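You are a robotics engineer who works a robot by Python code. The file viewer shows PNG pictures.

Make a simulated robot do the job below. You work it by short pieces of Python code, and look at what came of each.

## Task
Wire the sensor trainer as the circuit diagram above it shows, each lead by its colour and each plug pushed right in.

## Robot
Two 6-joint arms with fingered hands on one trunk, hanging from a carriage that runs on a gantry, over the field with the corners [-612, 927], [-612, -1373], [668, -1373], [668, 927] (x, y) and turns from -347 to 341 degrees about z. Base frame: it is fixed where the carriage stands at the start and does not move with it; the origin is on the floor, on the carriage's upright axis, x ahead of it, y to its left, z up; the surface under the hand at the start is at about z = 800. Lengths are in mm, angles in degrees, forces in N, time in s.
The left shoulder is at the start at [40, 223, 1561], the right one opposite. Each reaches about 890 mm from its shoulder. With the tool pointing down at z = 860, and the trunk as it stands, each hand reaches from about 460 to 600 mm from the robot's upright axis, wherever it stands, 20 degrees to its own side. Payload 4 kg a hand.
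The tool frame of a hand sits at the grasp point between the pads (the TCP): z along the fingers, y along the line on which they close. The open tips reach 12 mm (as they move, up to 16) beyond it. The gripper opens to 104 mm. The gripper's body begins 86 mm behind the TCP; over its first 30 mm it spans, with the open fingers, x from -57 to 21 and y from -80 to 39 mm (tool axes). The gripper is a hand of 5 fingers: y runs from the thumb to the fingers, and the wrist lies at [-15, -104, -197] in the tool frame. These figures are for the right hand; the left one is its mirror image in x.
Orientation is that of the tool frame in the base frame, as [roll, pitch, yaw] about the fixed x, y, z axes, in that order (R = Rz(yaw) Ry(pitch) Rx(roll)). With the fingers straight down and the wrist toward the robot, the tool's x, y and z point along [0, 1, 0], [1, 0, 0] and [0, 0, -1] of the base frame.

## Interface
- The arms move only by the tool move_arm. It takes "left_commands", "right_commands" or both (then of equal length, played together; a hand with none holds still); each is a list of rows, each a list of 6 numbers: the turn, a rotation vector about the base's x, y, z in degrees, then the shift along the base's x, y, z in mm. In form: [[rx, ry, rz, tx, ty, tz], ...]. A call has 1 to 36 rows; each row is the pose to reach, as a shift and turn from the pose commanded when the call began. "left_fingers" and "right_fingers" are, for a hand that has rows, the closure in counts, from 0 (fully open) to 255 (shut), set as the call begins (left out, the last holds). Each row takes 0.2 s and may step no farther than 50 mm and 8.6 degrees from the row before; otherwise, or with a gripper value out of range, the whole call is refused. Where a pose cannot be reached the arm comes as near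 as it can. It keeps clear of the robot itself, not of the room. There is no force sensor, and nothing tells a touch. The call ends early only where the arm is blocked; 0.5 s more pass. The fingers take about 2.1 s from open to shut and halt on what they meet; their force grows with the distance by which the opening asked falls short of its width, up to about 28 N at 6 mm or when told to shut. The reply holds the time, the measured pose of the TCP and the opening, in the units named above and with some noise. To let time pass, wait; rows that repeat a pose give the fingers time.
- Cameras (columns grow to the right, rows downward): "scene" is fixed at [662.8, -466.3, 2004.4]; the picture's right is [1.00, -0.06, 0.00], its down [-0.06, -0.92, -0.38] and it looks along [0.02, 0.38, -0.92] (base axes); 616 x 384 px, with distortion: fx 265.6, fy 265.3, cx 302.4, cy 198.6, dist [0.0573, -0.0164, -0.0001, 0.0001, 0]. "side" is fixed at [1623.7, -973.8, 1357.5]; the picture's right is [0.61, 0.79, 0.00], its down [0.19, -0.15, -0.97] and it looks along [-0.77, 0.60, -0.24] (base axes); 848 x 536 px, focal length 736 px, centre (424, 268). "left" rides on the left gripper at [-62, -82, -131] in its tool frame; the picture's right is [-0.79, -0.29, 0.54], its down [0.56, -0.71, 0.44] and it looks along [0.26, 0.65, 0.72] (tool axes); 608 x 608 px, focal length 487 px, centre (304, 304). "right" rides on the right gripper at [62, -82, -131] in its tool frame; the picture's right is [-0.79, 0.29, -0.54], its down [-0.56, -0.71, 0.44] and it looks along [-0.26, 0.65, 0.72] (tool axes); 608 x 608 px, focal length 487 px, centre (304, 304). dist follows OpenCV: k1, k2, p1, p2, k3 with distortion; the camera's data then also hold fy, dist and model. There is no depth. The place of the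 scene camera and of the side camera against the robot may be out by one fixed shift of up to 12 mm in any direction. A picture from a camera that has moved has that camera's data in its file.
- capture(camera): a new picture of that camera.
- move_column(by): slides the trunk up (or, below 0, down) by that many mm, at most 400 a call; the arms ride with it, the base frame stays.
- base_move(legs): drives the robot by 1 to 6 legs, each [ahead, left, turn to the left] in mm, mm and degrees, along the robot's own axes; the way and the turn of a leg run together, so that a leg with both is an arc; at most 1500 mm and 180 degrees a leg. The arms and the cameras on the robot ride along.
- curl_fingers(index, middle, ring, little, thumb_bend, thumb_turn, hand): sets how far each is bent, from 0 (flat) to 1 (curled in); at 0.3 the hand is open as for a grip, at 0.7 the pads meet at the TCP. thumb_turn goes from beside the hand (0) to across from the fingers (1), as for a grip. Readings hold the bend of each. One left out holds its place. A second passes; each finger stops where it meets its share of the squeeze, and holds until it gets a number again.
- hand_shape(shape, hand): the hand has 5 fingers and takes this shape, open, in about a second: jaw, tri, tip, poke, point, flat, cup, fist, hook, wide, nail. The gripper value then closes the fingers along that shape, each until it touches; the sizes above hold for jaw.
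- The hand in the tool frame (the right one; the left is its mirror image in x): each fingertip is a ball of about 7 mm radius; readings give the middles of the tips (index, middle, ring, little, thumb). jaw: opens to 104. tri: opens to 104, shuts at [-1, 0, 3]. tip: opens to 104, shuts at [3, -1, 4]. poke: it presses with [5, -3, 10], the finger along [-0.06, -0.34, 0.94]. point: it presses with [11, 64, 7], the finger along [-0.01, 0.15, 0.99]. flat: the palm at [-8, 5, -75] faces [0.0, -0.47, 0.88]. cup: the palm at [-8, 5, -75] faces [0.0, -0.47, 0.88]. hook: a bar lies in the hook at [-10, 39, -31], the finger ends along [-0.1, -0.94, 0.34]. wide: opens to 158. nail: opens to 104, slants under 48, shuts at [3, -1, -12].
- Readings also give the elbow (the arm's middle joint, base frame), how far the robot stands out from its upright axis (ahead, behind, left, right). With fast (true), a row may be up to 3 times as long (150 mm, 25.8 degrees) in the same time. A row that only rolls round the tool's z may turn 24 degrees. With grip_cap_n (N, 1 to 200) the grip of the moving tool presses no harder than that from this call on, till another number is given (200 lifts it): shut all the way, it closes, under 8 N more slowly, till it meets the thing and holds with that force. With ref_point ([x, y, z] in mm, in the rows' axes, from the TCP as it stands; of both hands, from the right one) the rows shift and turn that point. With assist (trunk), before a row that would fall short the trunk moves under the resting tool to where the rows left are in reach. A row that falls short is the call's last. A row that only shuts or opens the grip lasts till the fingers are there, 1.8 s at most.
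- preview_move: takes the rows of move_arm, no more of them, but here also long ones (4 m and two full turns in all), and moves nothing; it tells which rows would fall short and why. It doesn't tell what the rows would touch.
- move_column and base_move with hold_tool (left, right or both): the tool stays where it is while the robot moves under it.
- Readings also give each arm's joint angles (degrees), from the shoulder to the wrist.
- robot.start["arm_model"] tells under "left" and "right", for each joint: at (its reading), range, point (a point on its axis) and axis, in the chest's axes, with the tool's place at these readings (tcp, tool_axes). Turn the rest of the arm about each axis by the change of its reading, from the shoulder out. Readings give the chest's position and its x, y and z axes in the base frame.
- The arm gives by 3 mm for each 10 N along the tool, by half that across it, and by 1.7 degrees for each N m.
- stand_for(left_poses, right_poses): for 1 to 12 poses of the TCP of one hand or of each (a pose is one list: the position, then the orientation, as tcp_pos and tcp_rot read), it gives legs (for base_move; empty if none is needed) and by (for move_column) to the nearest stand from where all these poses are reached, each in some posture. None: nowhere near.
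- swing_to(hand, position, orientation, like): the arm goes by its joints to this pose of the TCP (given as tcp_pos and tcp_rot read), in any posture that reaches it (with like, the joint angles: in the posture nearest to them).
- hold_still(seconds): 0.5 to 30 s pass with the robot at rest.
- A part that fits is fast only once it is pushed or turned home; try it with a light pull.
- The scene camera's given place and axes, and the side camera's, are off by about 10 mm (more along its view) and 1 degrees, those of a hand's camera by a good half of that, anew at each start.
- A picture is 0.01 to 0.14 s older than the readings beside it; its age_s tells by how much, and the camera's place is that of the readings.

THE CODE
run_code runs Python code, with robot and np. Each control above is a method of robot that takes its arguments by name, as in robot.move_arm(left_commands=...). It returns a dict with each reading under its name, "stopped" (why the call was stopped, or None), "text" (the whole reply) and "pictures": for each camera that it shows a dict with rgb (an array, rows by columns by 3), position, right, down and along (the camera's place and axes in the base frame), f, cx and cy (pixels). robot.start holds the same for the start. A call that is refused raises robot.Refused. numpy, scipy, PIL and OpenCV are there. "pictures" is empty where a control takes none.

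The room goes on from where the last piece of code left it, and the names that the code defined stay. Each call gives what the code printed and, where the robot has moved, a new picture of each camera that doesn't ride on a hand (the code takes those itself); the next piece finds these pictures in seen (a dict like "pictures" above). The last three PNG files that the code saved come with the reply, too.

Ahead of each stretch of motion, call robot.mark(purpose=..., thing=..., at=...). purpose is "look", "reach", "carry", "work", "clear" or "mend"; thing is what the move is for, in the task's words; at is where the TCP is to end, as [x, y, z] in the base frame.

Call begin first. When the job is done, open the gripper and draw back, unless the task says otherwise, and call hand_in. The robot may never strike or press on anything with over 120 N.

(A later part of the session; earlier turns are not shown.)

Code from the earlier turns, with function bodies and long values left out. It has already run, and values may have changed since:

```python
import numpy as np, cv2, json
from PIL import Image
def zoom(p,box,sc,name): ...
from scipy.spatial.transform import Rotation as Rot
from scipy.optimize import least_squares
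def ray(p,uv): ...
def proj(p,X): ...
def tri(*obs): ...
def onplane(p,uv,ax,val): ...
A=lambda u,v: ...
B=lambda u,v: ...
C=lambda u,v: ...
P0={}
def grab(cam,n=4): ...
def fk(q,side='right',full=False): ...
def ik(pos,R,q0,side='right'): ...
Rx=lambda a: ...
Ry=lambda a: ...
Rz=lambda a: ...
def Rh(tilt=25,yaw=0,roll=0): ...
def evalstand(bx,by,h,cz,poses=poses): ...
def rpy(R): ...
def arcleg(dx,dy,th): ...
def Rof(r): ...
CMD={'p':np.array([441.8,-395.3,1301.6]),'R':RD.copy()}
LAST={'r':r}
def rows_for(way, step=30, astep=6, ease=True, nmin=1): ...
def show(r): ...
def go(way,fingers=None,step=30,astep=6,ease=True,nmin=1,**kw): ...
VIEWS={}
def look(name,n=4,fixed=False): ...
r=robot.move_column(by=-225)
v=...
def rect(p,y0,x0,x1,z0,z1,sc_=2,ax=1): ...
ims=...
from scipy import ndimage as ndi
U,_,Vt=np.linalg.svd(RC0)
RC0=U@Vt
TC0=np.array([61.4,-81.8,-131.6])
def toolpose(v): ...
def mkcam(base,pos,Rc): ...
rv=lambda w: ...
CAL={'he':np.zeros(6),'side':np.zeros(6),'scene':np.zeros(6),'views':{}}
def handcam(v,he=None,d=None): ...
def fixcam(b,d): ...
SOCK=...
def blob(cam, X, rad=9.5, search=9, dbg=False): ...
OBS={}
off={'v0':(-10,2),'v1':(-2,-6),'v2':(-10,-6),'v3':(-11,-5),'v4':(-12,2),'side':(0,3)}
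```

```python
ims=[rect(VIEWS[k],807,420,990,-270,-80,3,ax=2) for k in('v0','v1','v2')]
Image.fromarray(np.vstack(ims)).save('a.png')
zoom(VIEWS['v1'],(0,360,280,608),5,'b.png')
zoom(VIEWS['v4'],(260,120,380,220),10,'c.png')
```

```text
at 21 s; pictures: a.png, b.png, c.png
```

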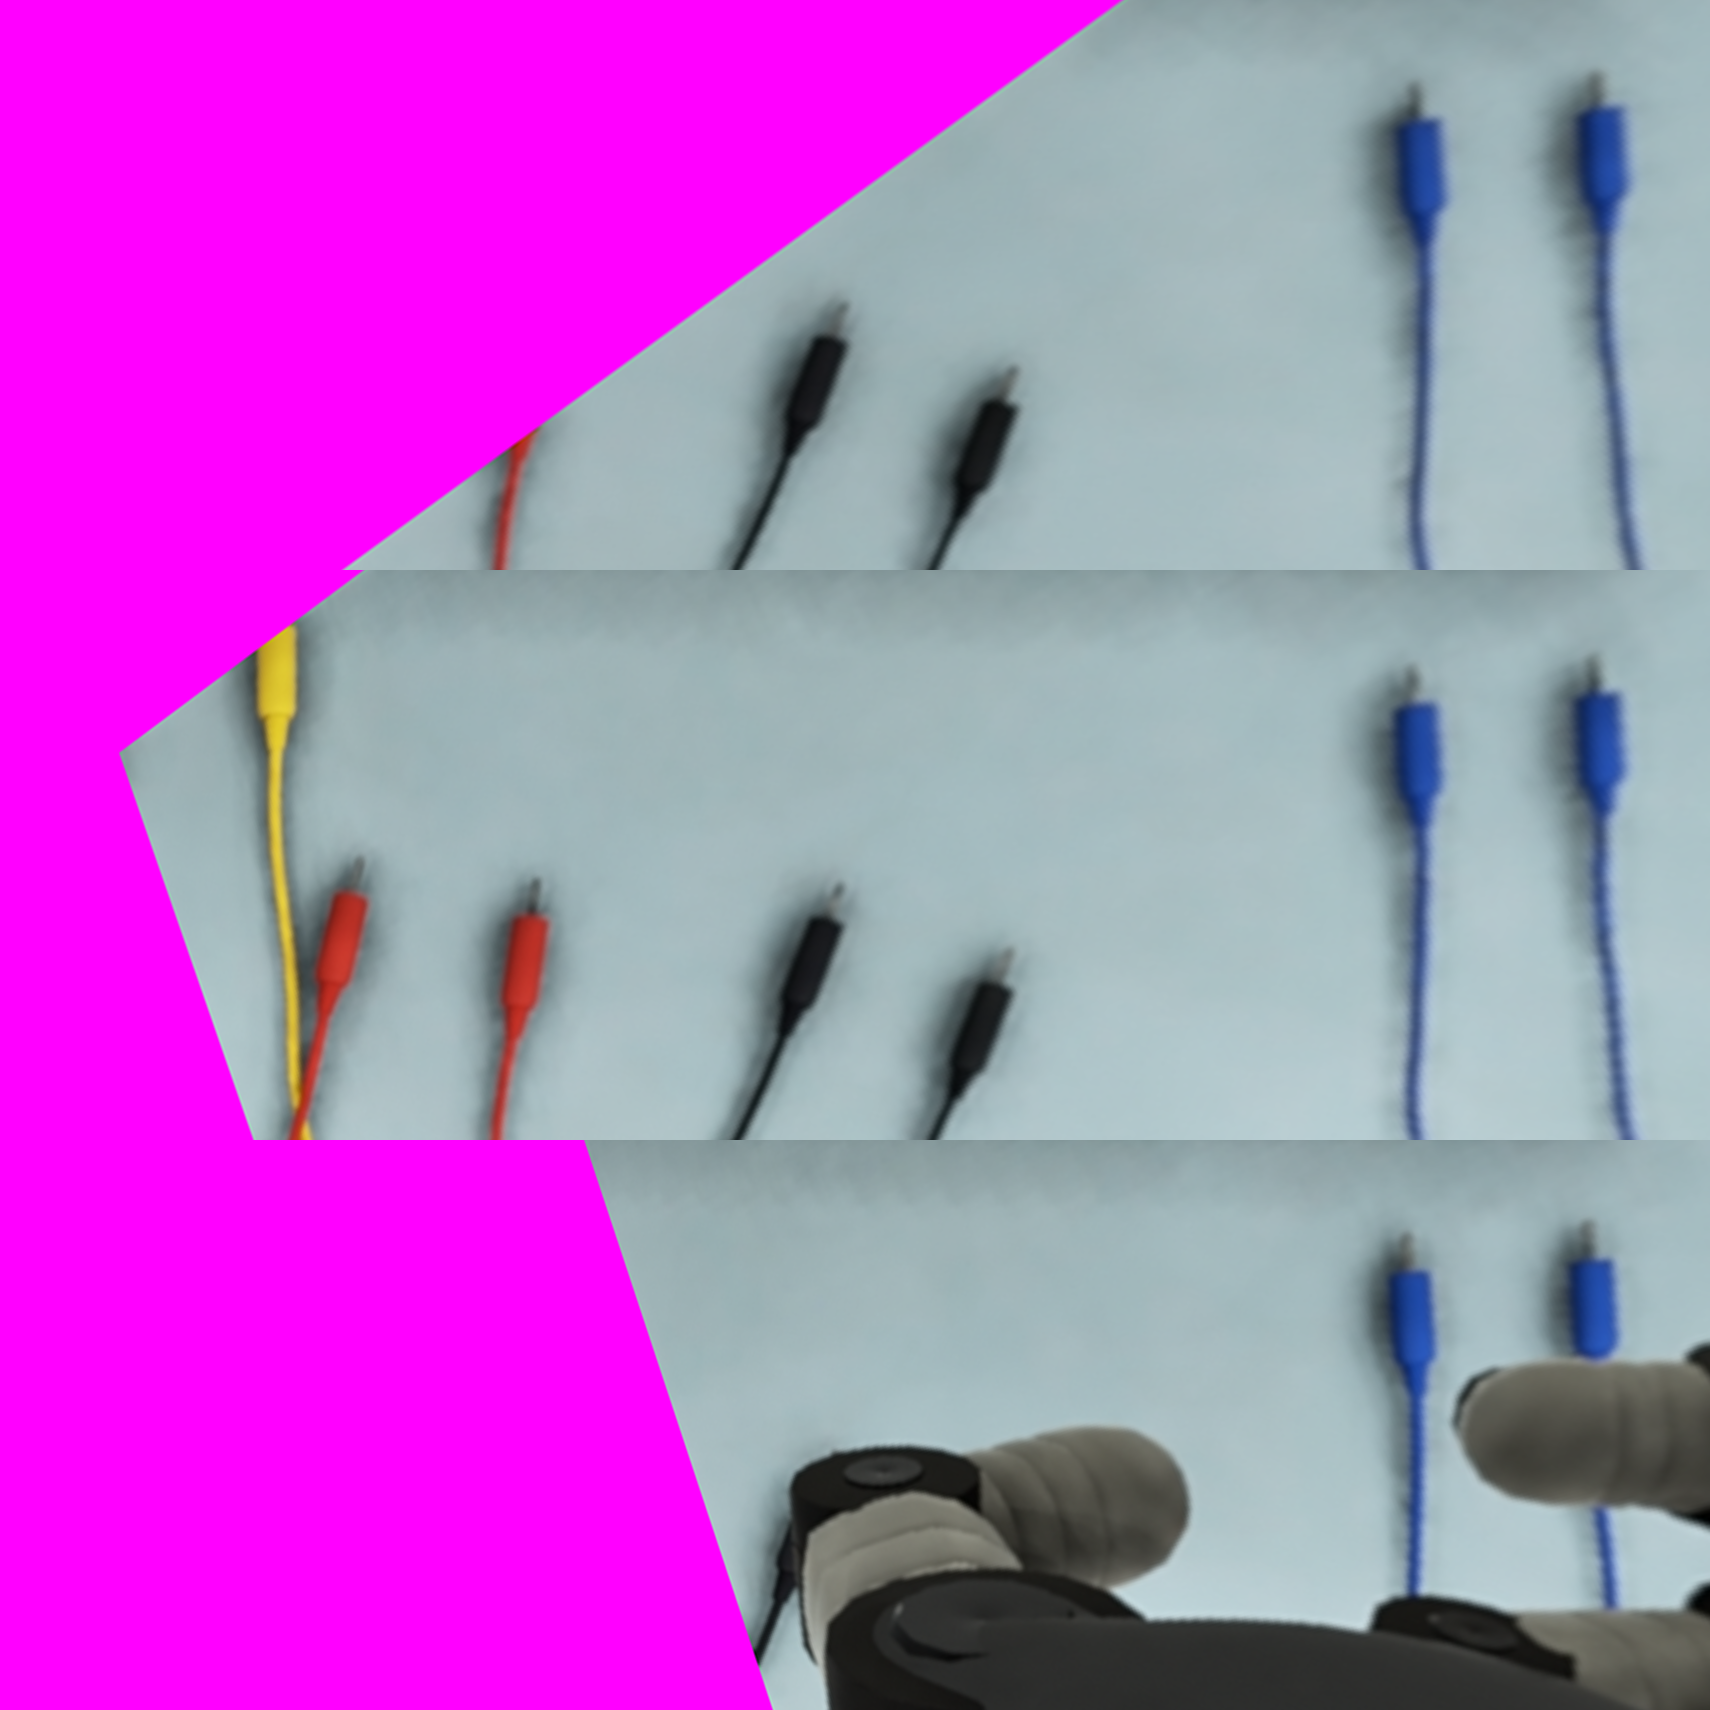

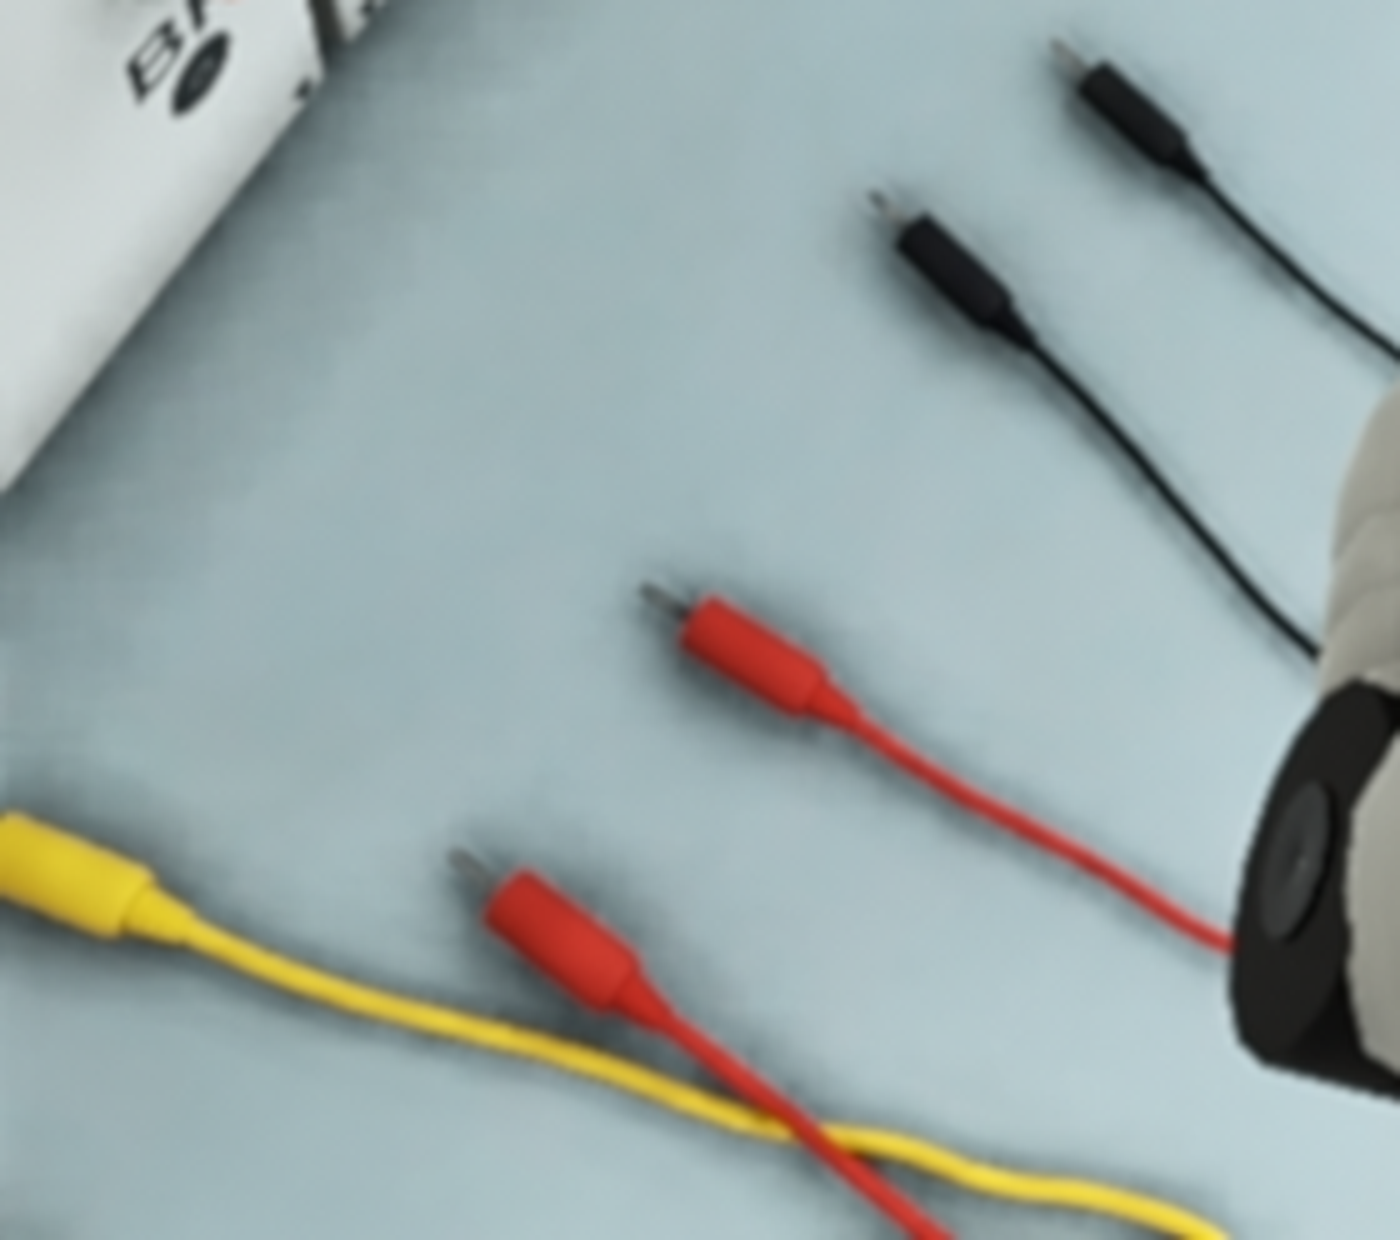

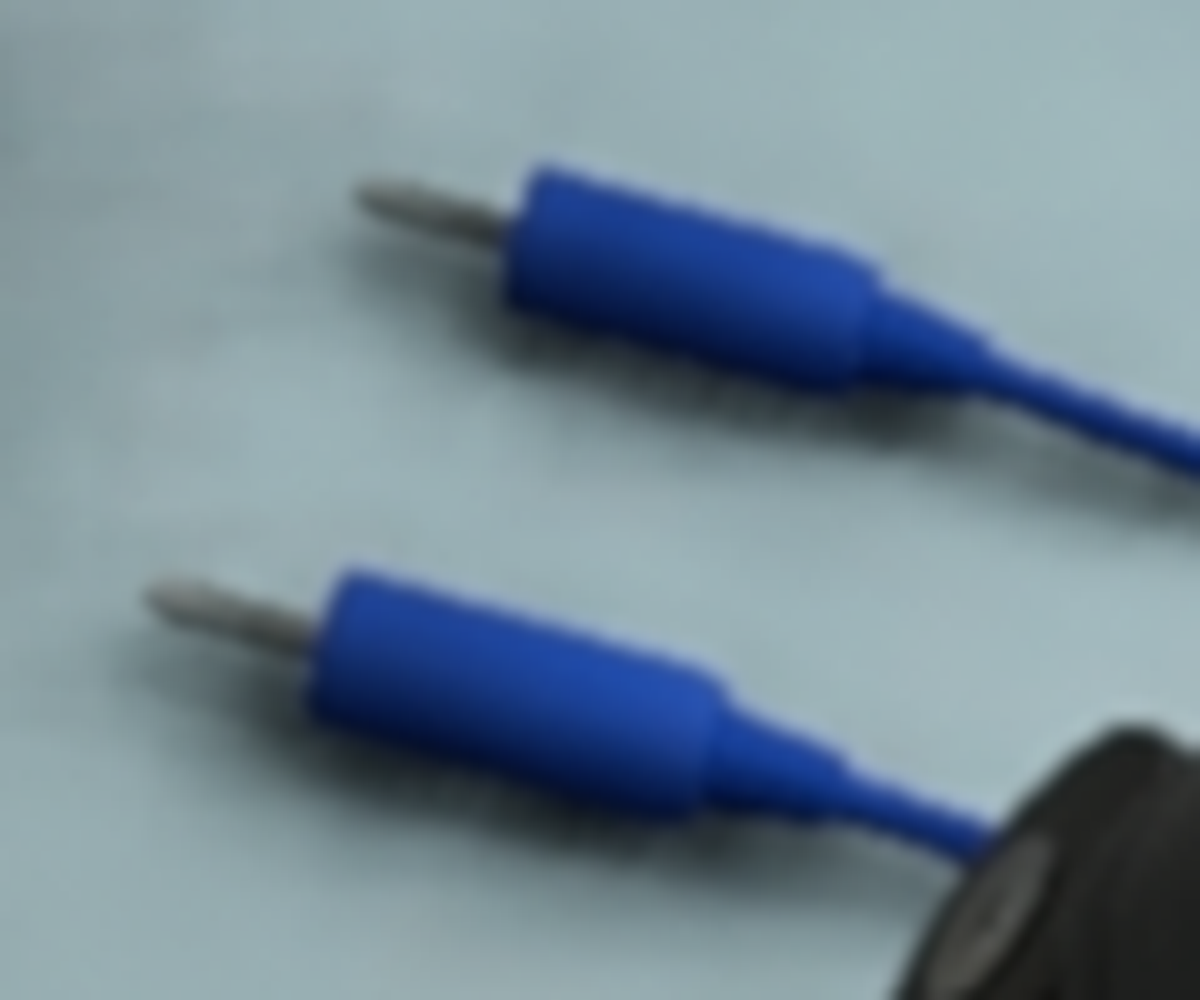

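```python
zoom(VIEWS['v4'],(240,280,380,510),6,'a.png')
zoom(VIEWS['v0'],(280,230,380,310),8,'b.png')
zoom(VIEWS['v0']['side'],(380,345,620,475),7,'c.png')
```

```text
at 21 s; pictures: a.png, b.png, c.png
```

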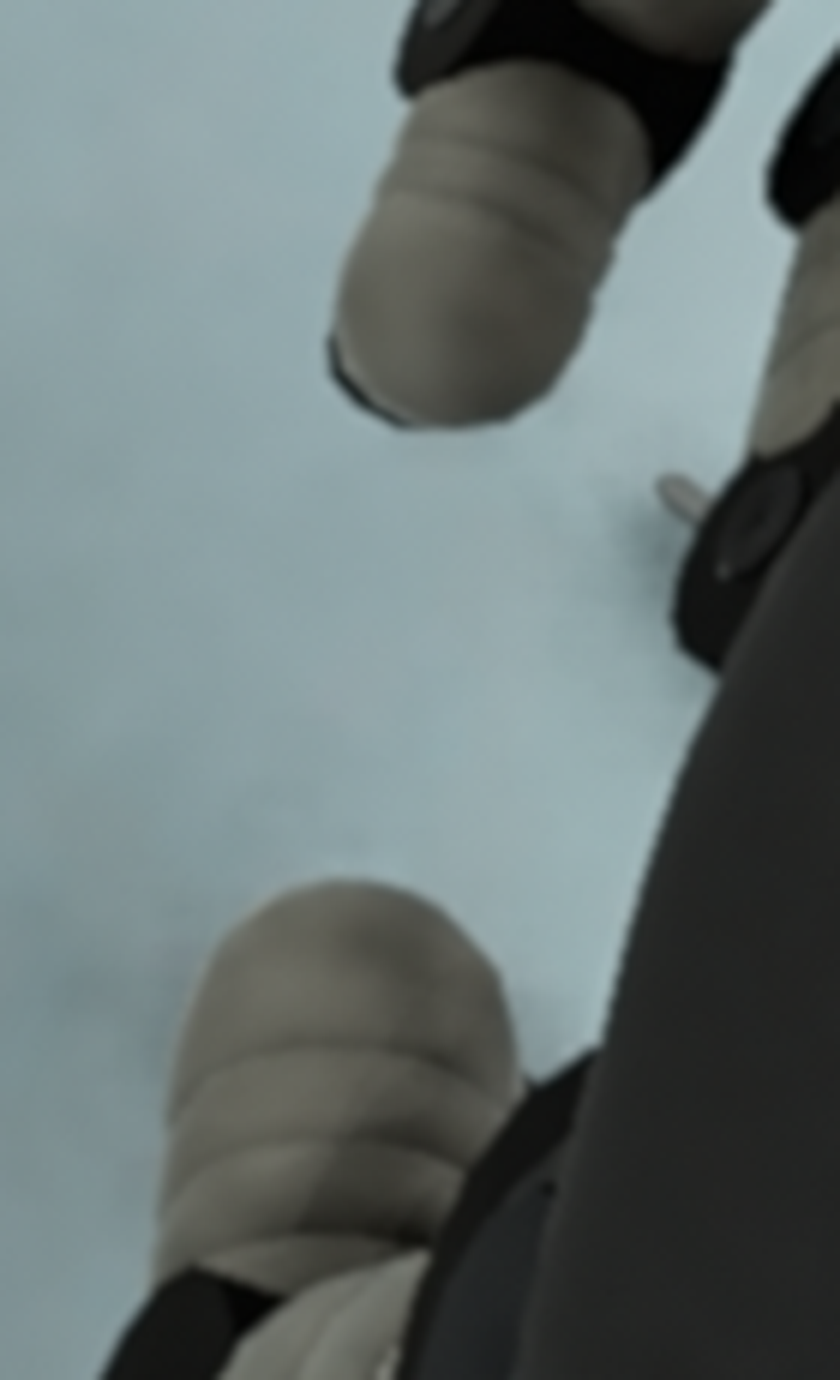

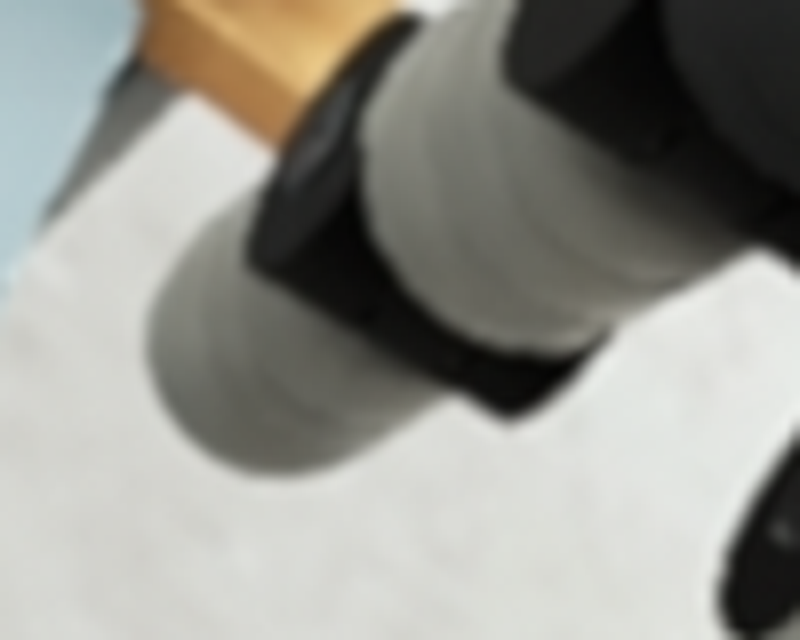

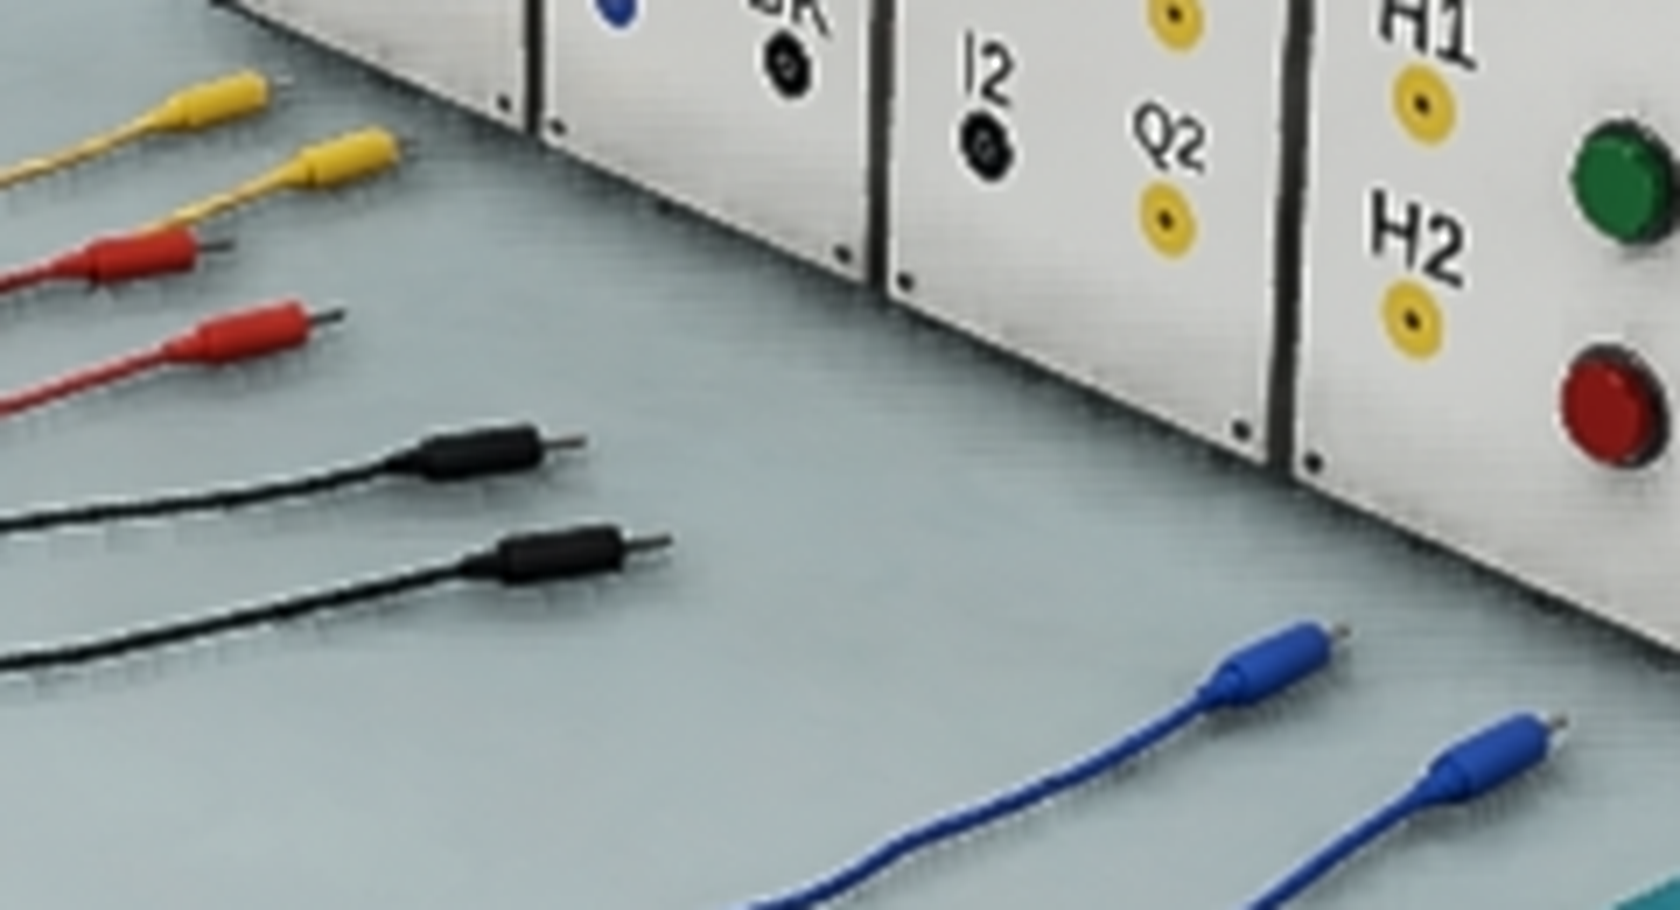

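```python
POBS={}
S_=lambda u,v:np.array([380+u/7,345+v/7])
for n,uv in dict(k1=(586,441),k2=(672,541),r1=(235,244),r2=(345,314),b1=(1350,628),b2=(1567,719),y1=(293,80),y2=(418,142)).items(): POBS[('side',n)]=S_(*uv)
for n,uv in dict(k1=(872,193),k2=(1051,40),r2=(641,588),r1=(449,851)).items(): POBS[('v1',n)]=np.array([uv[0]/5,360+uv[1]/5])
POBS[('v4','b1')]=np.array([274.3,179.3]);POBS[('v4','b2')]=np.array([295.4,139.2]);POBS[('v4','k2')]=np.array([349.5,359.7])
for (k,n),uv in {('v0','k1'):(846,302),('v0','k2'):(1016,367),('v0','b1'):(1414,84),('v0','b2'):(1596,71),('v1','b1'):(1411,96),('v1','b2'):(1592,85),('v2','b1'):(1406,93),('v2','b2'):(1587,81)}.items():
    POBS[(k,n)]=proj(VIEWS[k],[420+(uv[0]-.5)/3,-80-(uv[1]-.5)/3,807])
FOBS=[([7.5,20,-11.6],(316.7,331.2)),([1.2,-21.2,-12.5],(297.8,453.3)),([11.4,56.7,3.2],(315,273.1))]
SD=VIEWS['v0']['side']
PN=['k1','k2','r1','r2','b1','b2','y1','y2']
cols={'24V':0,'0V':0,'5V':1,'BN':2,'BU':2,'BK':3,'I1':4,'I2':4,'Q1':5,'Q2':5,'H1':6,'H2':6}
upper={'24V','5V','BN','I1','Q1','H1'}
def sockpos(pan,n):
    # pan: 7 column x, zlow, zup, y0, yaw(deg)
    x=pan[cols[n]];return np.array([x,pan[9]+np.tan(np.radians(pan[10]))*(x-700),pan[8] if n in upper else pan[7]])
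def toolcam(he=None):
    he=CAL['he'] if he is None else he
    return mkcam(VIEWS['v0'],TC0+he[:3],RC0@rv(he[3:]))
def BA(verbose=True):
    vs=sorted({k for k,_ in OBS if k!='side'})
    x0=np.r_[CAL['he'],CAL['side'],CAL.get('pan',[434,494,572,644,719,783,863,860,915,-60,0]),CAL.get('zt',806),np.ravel([CAL.get('tips',P0)[n][:2] for n in PN]),np.ravel([CAL['views'].get(k,np.zeros(6)) for k in vs])]
    def un(x): return x[:6],x[6:12],x[12:23],x[23],x[24:40].reshape(8,2),dict(zip(vs,x[40:].reshape(-1,6)))
    def f(x,rep=False):
        he,sdd,pan,zt,tips,dv=un(x)
        cams={k:handcam(VIEWS[k],he,dv[k]) for k in vs};cams['side']=fixcam(SD,sdd)
        r=[];
        for (k,n),uv in OBS.items():
            e=proj(cams[k],sockpos(pan,n))-uv;r.append(e/(.1 if k=='side' else .2))
            if rep and np.abs(e).max()>.35: print(k,n,e)
        for (k,n),uv in POBS.items():
            e=proj(cams[k],np.r_[tips[PN.index(n)],zt])-uv;r.append(e/.6)
            if rep and np.abs(e).max()>.8: print(k,n,e)
        tc=toolcam(he)
        for X,uv in FOBS:
            e=proj(tc,X)-uv;r.append(e/2)
            if rep: print('finger',e)
        r+= [he[:3]/4,he[3:]/.6,sdd[:3]/12,sdd[3:]/1]
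        for k in vs: r+=[dv[k][:3]/.55,dv[k][3:]/.08]
        return np.concatenate(r)
    sol=least_squares(f,x0,loss='soft_l1',f_scale=2.,x_scale='jac')
    he,sdd,pan,zt,tips,dv=un(sol.x)
    CAL.update(he=he,side=sdd,pan=pan,zt=zt,tips={n:np.r_[t_,zt] for n,t_ in zip(PN,tips)},views=dv)
    sg=np.sqrt(np.diag(np.linalg.inv(sol.jac.T@sol.jac)))
    if verbose:
        f(sol.x,True);print('cost',sol.cost,len(sol.fun));print('he',he,sg[:6]);print('side',sdd,sg[6:12]);print('pan',pan,sg[12:23]);print('zt',zt,sg[23]);print(CAL['tips'])
        for k in vs: print(k,dv[k])
BA()
```

```text
finger [1.47 0.64]
finger [-0.7  -0.33]
finger [-0.11 -0.26]
cost 10.888650701312029 172
he [-4.14  2.98  2.55 -0.03 -0.26 -0.06] [0.87 1.08 1.49 0.08 0.09 0.12]
side [-12.49   1.13   2.22  -0.16  -0.22   0.23] [4.24 4.69 3.7  0.13 0.21 0.13]
pan [431.05 490.93 569.16 641.03 717.13 781.22 861.11 862.71 917.65 -62.83  -0.1 ] [1.29 1.25 1.18 1.18 1.22 1.29 1.41 1.91 1.84 0.66 0.15]
zt 807.6739994143725 2.003661982744827
{'k1': array([ 699.64, -184.73,  807.67]), 'k2': array([ 755.78, -205.4 ,  807.67]), 'r1': array([ 540.79, -176.27,  807.67]), 'r2': array([ 598.71, -183.44,  807.67]), 'b1': array([ 887.22, -111.64,  807.67]), 'b2': array([ 947.01, -107.58,  807.67]), 'y1': array([450.69, -86.98, 807.67]), 'y2': array([513.46, -89.25, 807.67])}
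v0 [ 0.03 -0.28 -0.05 -0.03  0.01 -0.06]
v1 [-0.16  0.3  -0.15  0.02 -0.02  0.1 ]
v2 [-0.01  0.08  0.42  0.01 -0.04 -0.02]
v3 [-0.09  0.01 -0.11 -0.01  0.02 -0.  ]
v4 [ 0.26 -0.1  -0.08  0.01  0.01 -0.01]
at 21 s; pictures: none, as the robot has not moved
```

```python
def sidecam(p): return fixcam(p,CAL['side'])
def overlay(cam,box,sc_,pts=(),lines=(),name=None):
    im=Image.fromarray(cam['rgb']).crop(box);im=np.array(im.resize((int(im.width*sc_),int(im.height*sc_)),Image.LANCZOS))
    for X,c in pts:
        for uv in np.atleast_2d(proj(cam,X)):
            q=((uv-box[:2])*sc_-.5)*16
            if np.all(np.abs(q)<1e6): cv2.circle(im,(int(q[0]),int(q[1])),2*16,c,-1,cv2.LINE_AA,4)
    for X,c in lines:
        q=(((proj(cam,X)-box[:2])*sc_-.5)*16).astype(np.int32);cv2.polylines(im,[q],False,c,1,cv2.LINE_AA,4)
    if name: Image.fromarray(im).save(name)
    return im
ims=[]
for k in('v0','v2','v4'):
    v=VIEWS[k];p,R=v['tp'];c=sidecam(v['side']);uv=proj(c,p).astype(int)
    tips=np.array(v['read']['right_fingertips'])@R.T+p
    ims.append(overlay(c,(uv[0]-55,uv[1]-110,uv[0]+35,uv[1]+20),7,[(tips,(0,255,0)),(p+R@(TC0+CAL['he'][:3]),(255,0,0))]))
    print(k,uv)
Image.fromarray(np.hstack(ims)).save('a.png')
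c=sidecam(SD)
print('top edge',onplane(c,A(822,799),1,-63.2),onplane(c,A(110,587),1,-62.4),'bottom',onplane(c,A(797,1156),1,-63.2),onplane(c,A(113,848),1,-62.4))
print('sensor tip',tri((c,A(339,787)),(handcam(VIEWS['v2']),(60,529)),(handcam(VIEWS['v1']),(49,350))))
```

```text
v0 [273 121]
v2 [449 239]
v4 [452 363]
top edge [961.52 -63.2  996.99] [394.18 -62.4  994.66] bottom [961.08 -63.2  810.38] [395.19 -62.4  811.9 ]
sensor tip (array([641.73, -81.37, 923.82]), [0.2329231096937156, 0.4705548770438076, 0.5980045428257027])
at 21 s; pictures: a.png
```

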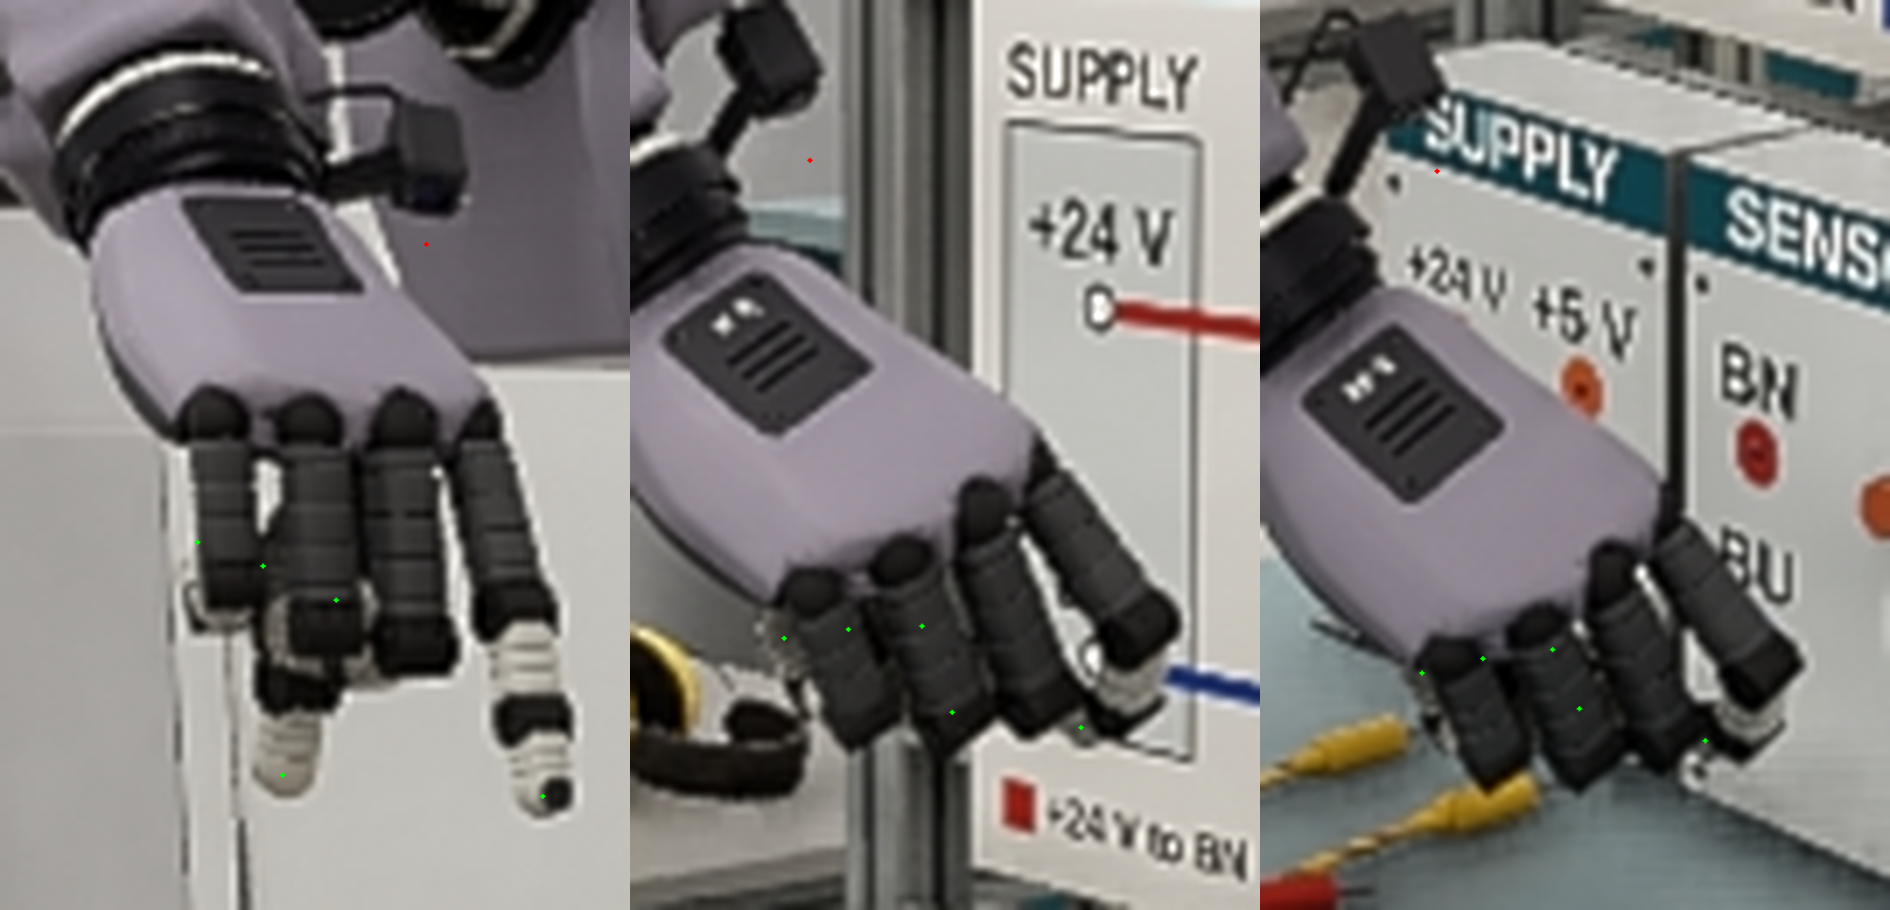

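```python
def totool(c,v):
    p,R=v['tp'];return mkcam(c,R.T@(c['position']-p),R.T@np.c_[c['right'],c['down'],c['along']])
c2=totool(sidecam(SD),VIEWS['v2']);c4=totool(sidecam(SD),VIEWS['v4'])
for nm,a,b in(('little',(852,750),(1489,792)),('ring',(946,757),(1578,793)),('middle',(1030,739),(1660,775)),('idxDIP',(1125,742),(1752,762))):
    ua=(449-55+(a[0]-630)/7,239-110+a[1]/7);ub=(452-55+(b[0]-1260)/7,363-110+b[1]/7)
    X,e=tri((c2,ua),(c4,ub));print(nm,X,np.round(e,1),'height over tip centres',[round((Ry(3)@Rh(t_)@(X-[4.3,0,-12]))[2],1) for t_ in(15,20,25)])
    for yy in(20,30,40):
        X=onplane(c2,ua,1,yy);print('    ',X,[round((Ry(3)@Rh(t_)@(X-[4.3,0,-12]))[2],1) for t_ in(15,20,25)])
```

```text
little [-52.66  18.24 -43.1 ] [0.1 0.1] height over tip centres [np.float64(14.3), np.float64(8.8), np.float64(3.1)]
     [-53.61  20.   -44.04] [np.float64(14.9), np.float64(9.2), np.float64(3.5)]
     [-59.55  30.   -49.69] [np.float64(18.3), np.float64(12.0), np.float64(5.6)]
     [-65.49  40.   -55.34] [np.float64(21.7), np.float64(14.7), np.float64(7.7)]
ring [-34.91  26.58 -31.43] [0.1 0.1] height over tip centres [np.float64(7.2), np.float64(3.4), np.float64(-0.4)]
     [-30.68  20.   -27.51] [np.float64(4.9), np.float64(1.6), np.float64(-1.8)]
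     [-36.87  30.   -33.34] [np.float64(8.4), np.float64(4.4), np.float64(0.4)]
     [-43.05  40.   -39.17] [np.float64(11.9), np.float64(7.2), np.float64(2.5)]
middle [-18.79  38.18 -28.39] [0.1 0.1] height over tip centres [np.float64(7.8), np.float64(5.5), np.float64(3.1)]
     [ -7.15  20.   -17.64] [np.float64(1.4), np.float64(0.3), np.float64(-0.8)]
     [-13.59  30.   -23.57] [np.float64(5.0), np.float64(3.2), np.float64(1.4)]
     [-20.04  40.   -29.51] [np.float64(8.5), np.float64(6.0), np.float64(3.5)]
idxDIP [  7.31  36.37 -10.72] [0.4 0.4] height over tip centres [np.float64(-2.4), np.float64(-2.1), np.float64(-1.8)]
     [17.81 20.   -0.96] [np.float64(-8.2), np.float64(-6.8), np.float64(-5.3)]
     [11.1  30.   -7.08] [np.float64(-4.6), np.float64(-3.9), np.float64(-3.2)]
     [  4.38  40.   -13.19] [np.float64(-0.9), np.float64(-0.9), np.float64(-1.0)]
at 21 s; pictures: none, as the robot has not moved
```

```python
G=Rz(-11)@Ry(3)@Rh(25)
PIN=np.array([4.2,-0.7,-12.2])   # pinch point in the tool frame
def pose_at(pinch,R): return (np.array(pinch,float)-R@PIN,R)
def dirv(yaw): return Rz(yaw)@[0,1,0]
yaw=-18.0;tip=CAL['tips']['k1'];g=tip-33*dirv(yaw);print(g)
w=pose_at([g[0],g[1],830],Rz(yaw)@G)
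print(robot.preview_move(right_commands=rows_for([w,pose_at([g[0],g[1],805],Rz(yaw)@G)]))['text'])
robot.mark(purpose='reach',thing='black lead, first plug',at=[float(x) for x in pose_at([g[0],g[1],807],Rz(yaw)@G)[0]])
go([w],step=20)
v=look('v5',5,True);Image.fromarray(v['rgb']).save('a.png')
def plugmodel(tip,d,cam):
    # outline of a plug as seen from cam: list of polylines
    tip=np.array(tip,float);d=np.array(d,float)/np.linalg.norm(d)
    n=np.cross(d,tip-cam['position']);n/=np.linalg.norm(n);m=np.cross(n,d)
    prof=[(0,0.6),(2,2),(14,2),(14,6),(42,6),(44,4),(56,2.6)]
    L=[np.array([tip-d*a+sg*n*r for a,r in prof]) for sg in(1,-1)]
    th=np.linspace(0,2*np.pi,25)
    L.append(tip-14*d+6*(np.outer(np.cos(th),n)+np.outer(np.sin(th),m)))
    return L
c=handcam(v)
overlay(c,(150,250,450,520),4,[],[(l,(255,0,0)) for l in plugmodel(tip,dirv(yaw),c)],'b.png');
```

```text
[ 689.45 -216.12  807.67]
every row is in reach
right fingertips at the last pose, as now bent (base frame): [[708.0, -223.0, 805.0], [674.0, -240.0, 830.0], [662.0, -254.0, 831.0], [651.0, -267.0, 830.0], [669.0, -209.0, 805.0]]
t 23.2 stop None pos [688.3, -214.8, 815.6] rot [-176.9, -25.0, 59.9] w 27.9 tips [7.5, 20.0, -11.6] [1.2, -21.2, -12.5] q [-17.8, 26.0, 0.0, 98.8, -16.3, -84.5, 138.7] chest [151.9, -546.2, 1335.1]
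   meas-cmd [-1.82  0.15 -1.55] [-0.06 -0.18  0.21]
at 23 s; pictures: scene, side, a.png, b.png
```

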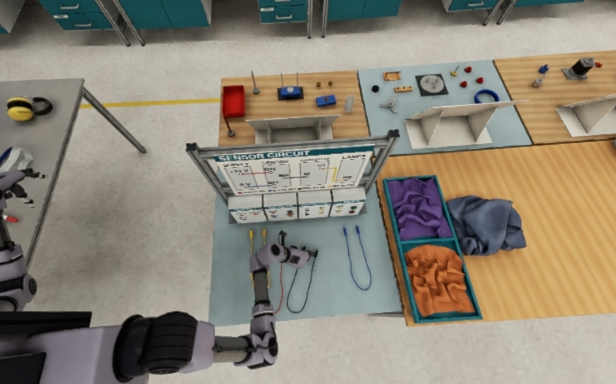

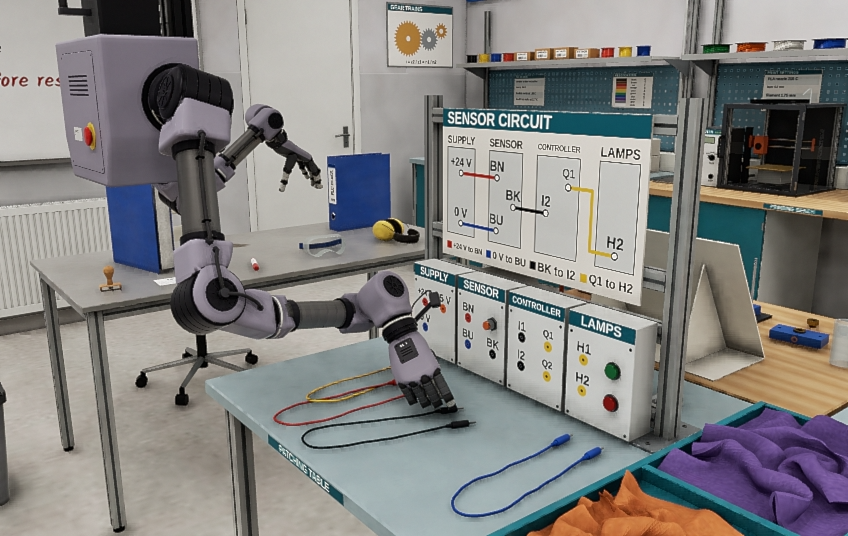

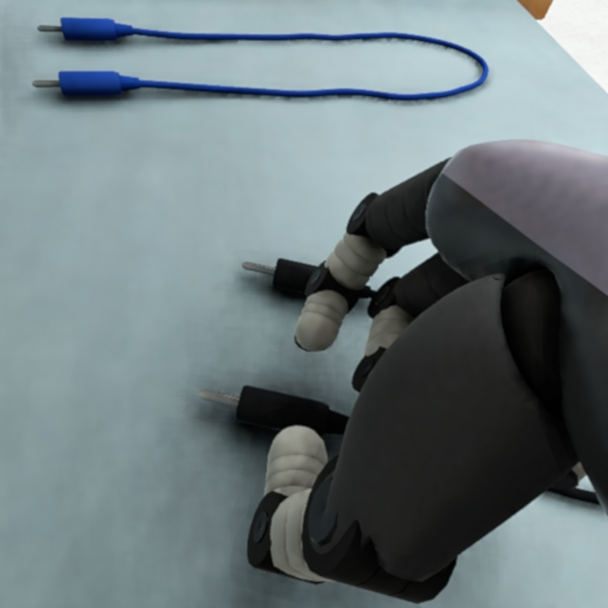

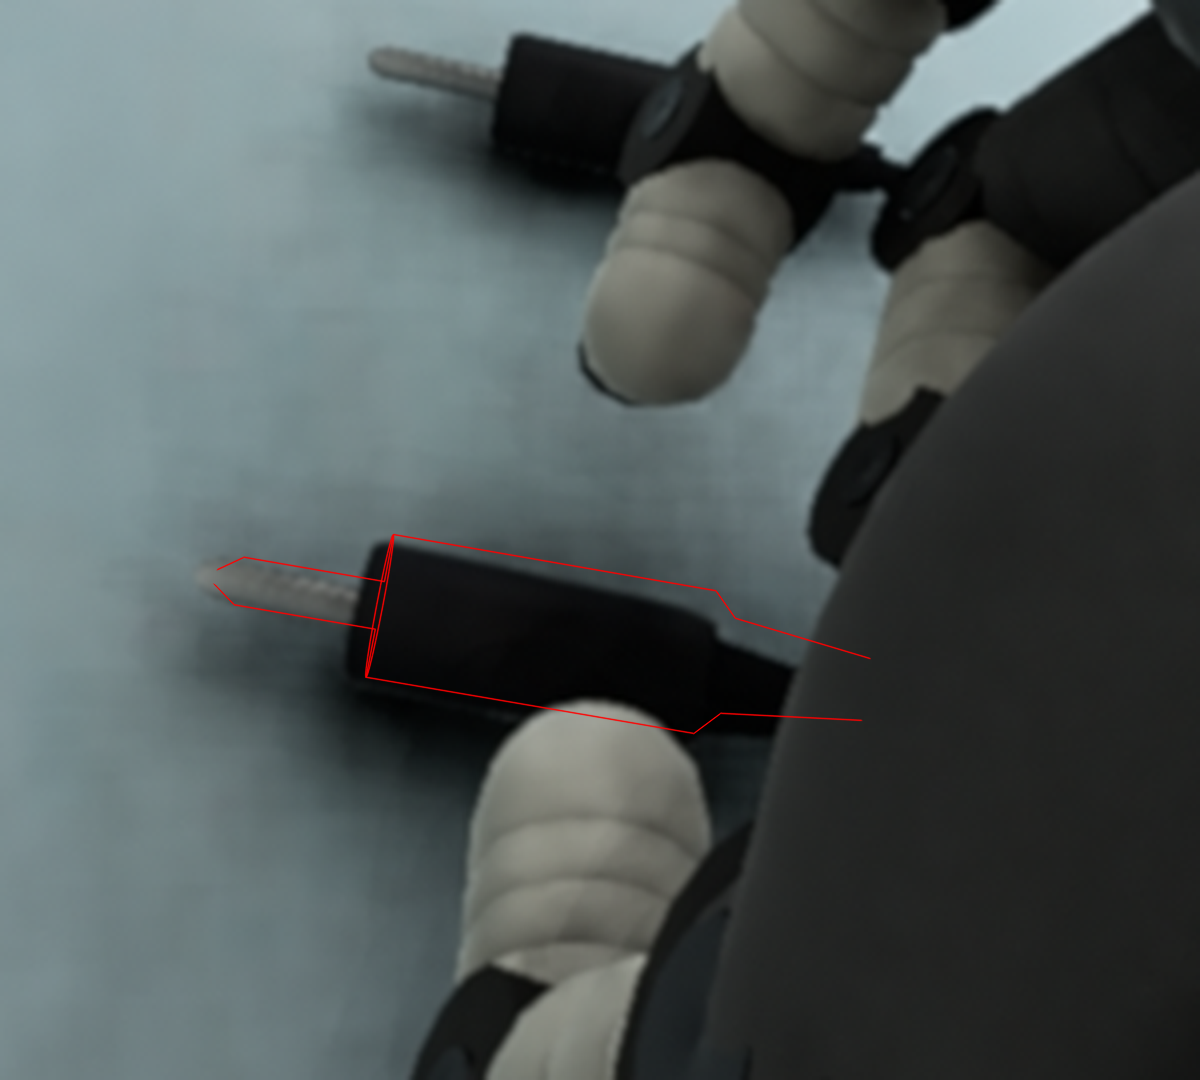

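```python
zoom(VIEWS['v5'],(20,5,160,110),8,'a.png')
POBS[('v5','k1')]=np.array([150+197/4,250+574/4]);POBS[('v5','k2')]=np.array([150+369/4,250+60/4]);POBS[('v5','b1')]=np.array([32.8,83.7]);POBS[('v5','b2')]=np.array([37.6,29.0])
def BA(verbose=True):
    vs=sorted({k for k,_ in list(OBS)+list(POBS) if k!='side'})
    x0=np.r_[CAL['he'],CAL['side'],CAL['pan'],CAL['zt'],np.ravel([CAL['tips'][n][:2] for n in PN]),np.ravel([CAL['views'].get(k,np.zeros(6)) for k in vs])]
    def un(x): return x[:6],x[6:12],x[12:23],x[23],x[24:40].reshape(8,2),dict(zip(vs,x[40:].reshape(-1,6)))
    byv={}
    for (k,n),uv in OBS.items(): byv.setdefault(k,[]).append((n,uv,.1 if k=='side' else .2))
    for (k,n),uv in POBS.items(): byv.setdefault(k,[]).append((n,uv,.6))
    def f(x,rep=False):
        he,sdd,pan,zt,tips,dv=un(x)
        W={n:sockpos(pan,n) for n in cols};W.update({n:np.r_[t_,zt] for n,t_ in zip(PN,tips)})
        r=[]
        for k,L in byv.items():
            cam=fixcam(SD,sdd) if k=='side' else handcam(VIEWS[k],he,dv[k])
            e=np.atleast_2d(proj(cam,np.array([W[l[0]] for l in L])))-np.array([l[1] for l in L]);sg=np.array([l[2] for l in L])[:,None]
            r.append((e/sg).ravel())
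            if rep:
                for l,ee in zip(L,e):
                    if np.abs(ee).max()>2.2*l[2]: print('  res',k,l[0],ee)
        tc=toolcam(he)
        for X,uv in FOBS:
            e=proj(tc,X)-uv;r.append(e/2)
            if rep: print('finger',e)
        r+= [he[:3]/4,he[3:]/.6,sdd[:3]/12,sdd[3:]/1]
        for k in vs: r+=[dv[k][:3]/.55,dv[k][3:]/.08]
        return np.concatenate(r)
    sol=least_squares(f,x0,loss='soft_l1',f_scale=2.,x_scale='jac',max_nfev=25)
    he,sdd,pan,zt,tips,dv=un(sol.x)
    CAL.update(he=he,side=sdd,pan=pan,zt=zt,tips={n:np.r_[t_,zt] for n,t_ in zip(PN,tips)},views=dv)
    sg=np.sqrt(np.diag(np.linalg.inv(sol.jac.T@sol.jac)))
    if verbose:
        f(sol.x,True);print('cost',sol.cost,len(sol.fun));print('he',he,sg[:6]);print('side',sdd,sg[6:12]);print('pan',pan,sg[12:23]);print('zt',zt,sg[23]);print(CAL['tips'])
        for k in vs[-6:]: print(k,dv[k])
BA()
v=VIEWS['v5'];c=handcam(v,d=CAL['views']['v5'])
Z=lambda u,v_:(150+u/4,250+v_/4)
a=onplane(c,Z(385,543),2,CAL['zt']+3);b=onplane(c,Z(680,608),2,CAL['zt']+3);print('yaw',np.degrees(np.arctan2(-(a-b)[0],(a-b)[1])))
a=onplane(c,Z(197,574),2,CAL['zt']);b=onplane(c,Z(790,699),2,CAL['zt']);print('yaw',np.degrees(np.arctan2(-(a-b)[0],(a-b)[1])))
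print('tool',v['tp'][0],v['tp'][0]+CAL['views']['v5'][:3],'cmd',CMD['p'])
for k,vv in VIEWS.items(): print(k,toolpose(vv)[0]+CAL['views'][k][:3]-vv['cmd'][0])
```

```text
finger [1.48 0.56]
finger [-1.    0.63]
finger [-0.03 -0.65]
cost 12.476820010925902 186
he [-4.68  3.68  3.42  0.   -0.3  -0.08] [0.74 0.92 1.29 0.07 0.09 0.12]
side [-10.12   2.19   0.94  -0.15  -0.29   0.2 ] [3.57 4.47 3.49 0.12 0.2  0.12]
pan [431.58 491.5  569.8  641.74 717.88 782.01 861.97 861.65 916.6  -62.51  -0.04] [1.19 1.13 1.03 1.   1.01 1.07 1.16 1.65 1.59 0.56 0.14]
zt 806.5521512433013 1.687527075482857
{'k1': array([ 700.62, -184.02,  806.55]), 'k2': array([ 756.58, -205.06,  806.55]), 'r1': array([ 541.56, -176.11,  806.55]), 'r2': array([ 599.52, -183.24,  806.55]), 'b1': array([ 888.32, -111.2 ,  806.55]), 'b2': array([ 947.92, -107.02,  806.55]), 'y1': array([451.2 , -86.86, 806.55]), 'y2': array([514.03, -89.07, 806.55])}
v0 [ 0.07 -0.21 -0.04 -0.02  0.01 -0.07]
v1 [-0.16  0.31 -0.17  0.02 -0.02  0.09]
v2 [-0.02  0.16  0.48  0.01 -0.04 -0.02]
v3 [-0.1   0.08 -0.06 -0.    0.02 -0.  ]
v4 [ 0.3   0.07 -0.12  0.01  0.02 -0.01]
v5 [-0.07 -0.43 -0.05 -0.01  0.01  0.02]
yaw -20.74912312508231
yaw -20.20553805279157
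tool [ 688.51 -214.56  815.42] [ 688.44 -214.99  815.37] cmd [ 690.12 -214.95  817.15]
v0 [ 0.27 -0.32  0.36]
v1 [ 0.17 -1.23 -0.79]
v2 [ 0.95  1.06 -1.06]
v3 [ 5.26  4.52 -0.67]
v4 [-0.61 -0.14  0.09]
v5 [-1.68 -0.04 -1.78]
at 23 s; pictures: a.png
```

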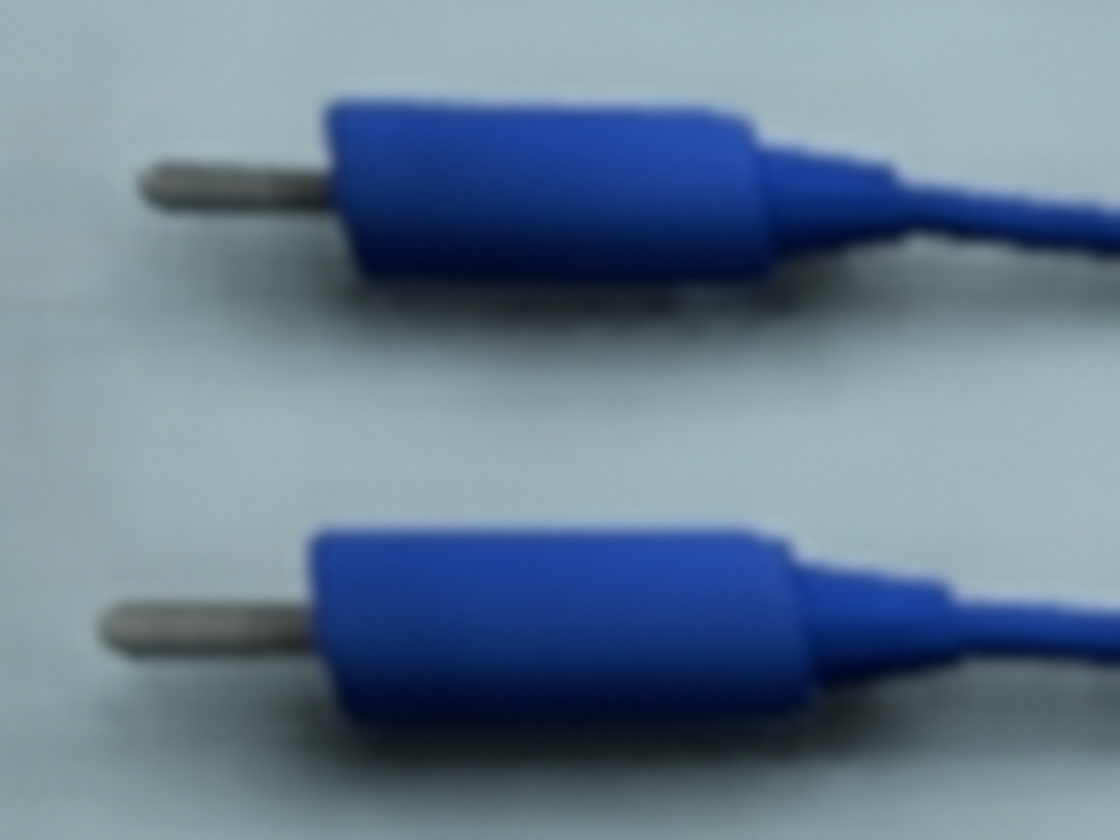

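```python
yaw=-20.3;tip=CAL['tips']['k1'];g=tip-33*dirv(yaw)
OFF=np.array([-1.6,0,-1.5])
w=pose_at(np.array([g[0],g[1],806.8])-OFF,Rz(yaw)@G)
go([w],step=8)
v=look('v6',4,True);c=handcam(v);print(v['tp'][0]+v['tp'][1]@PIN,g)
overlay(c,(150,250,450,520),4,[],[(l,(255,0,0)) for l in plugmodel(tip,dirv(yaw),c)],'a.png');
cs=sidecam(v['side']);uv=proj(cs,g).astype(int)
overlay(cs,(uv[0]-60,uv[1]-50,uv[0]+40,uv[1]+30),9,[],[],'b.png');
```

```text
t 24.3 stop None pos [690.1, -212.8, 795.1] rot [-176.8, -25.1, 57.6] w 27.9 tips [7.5, 20.0, -11.6] [1.2, -21.2, -12.5] q [-15.5, 23.8, 0.0, 93.7, -18.0, -82.7, 140.2] chest [151.9, -546.0, 1335.1]
   meas-cmd [-1.4   1.03 -0.35] [ 0.06 -0.16  0.25]
[ 688.88 -214.79  808.28] [ 689.17 -214.97  806.55]
at 24 s; pictures: scene, side, a.png, b.png
```

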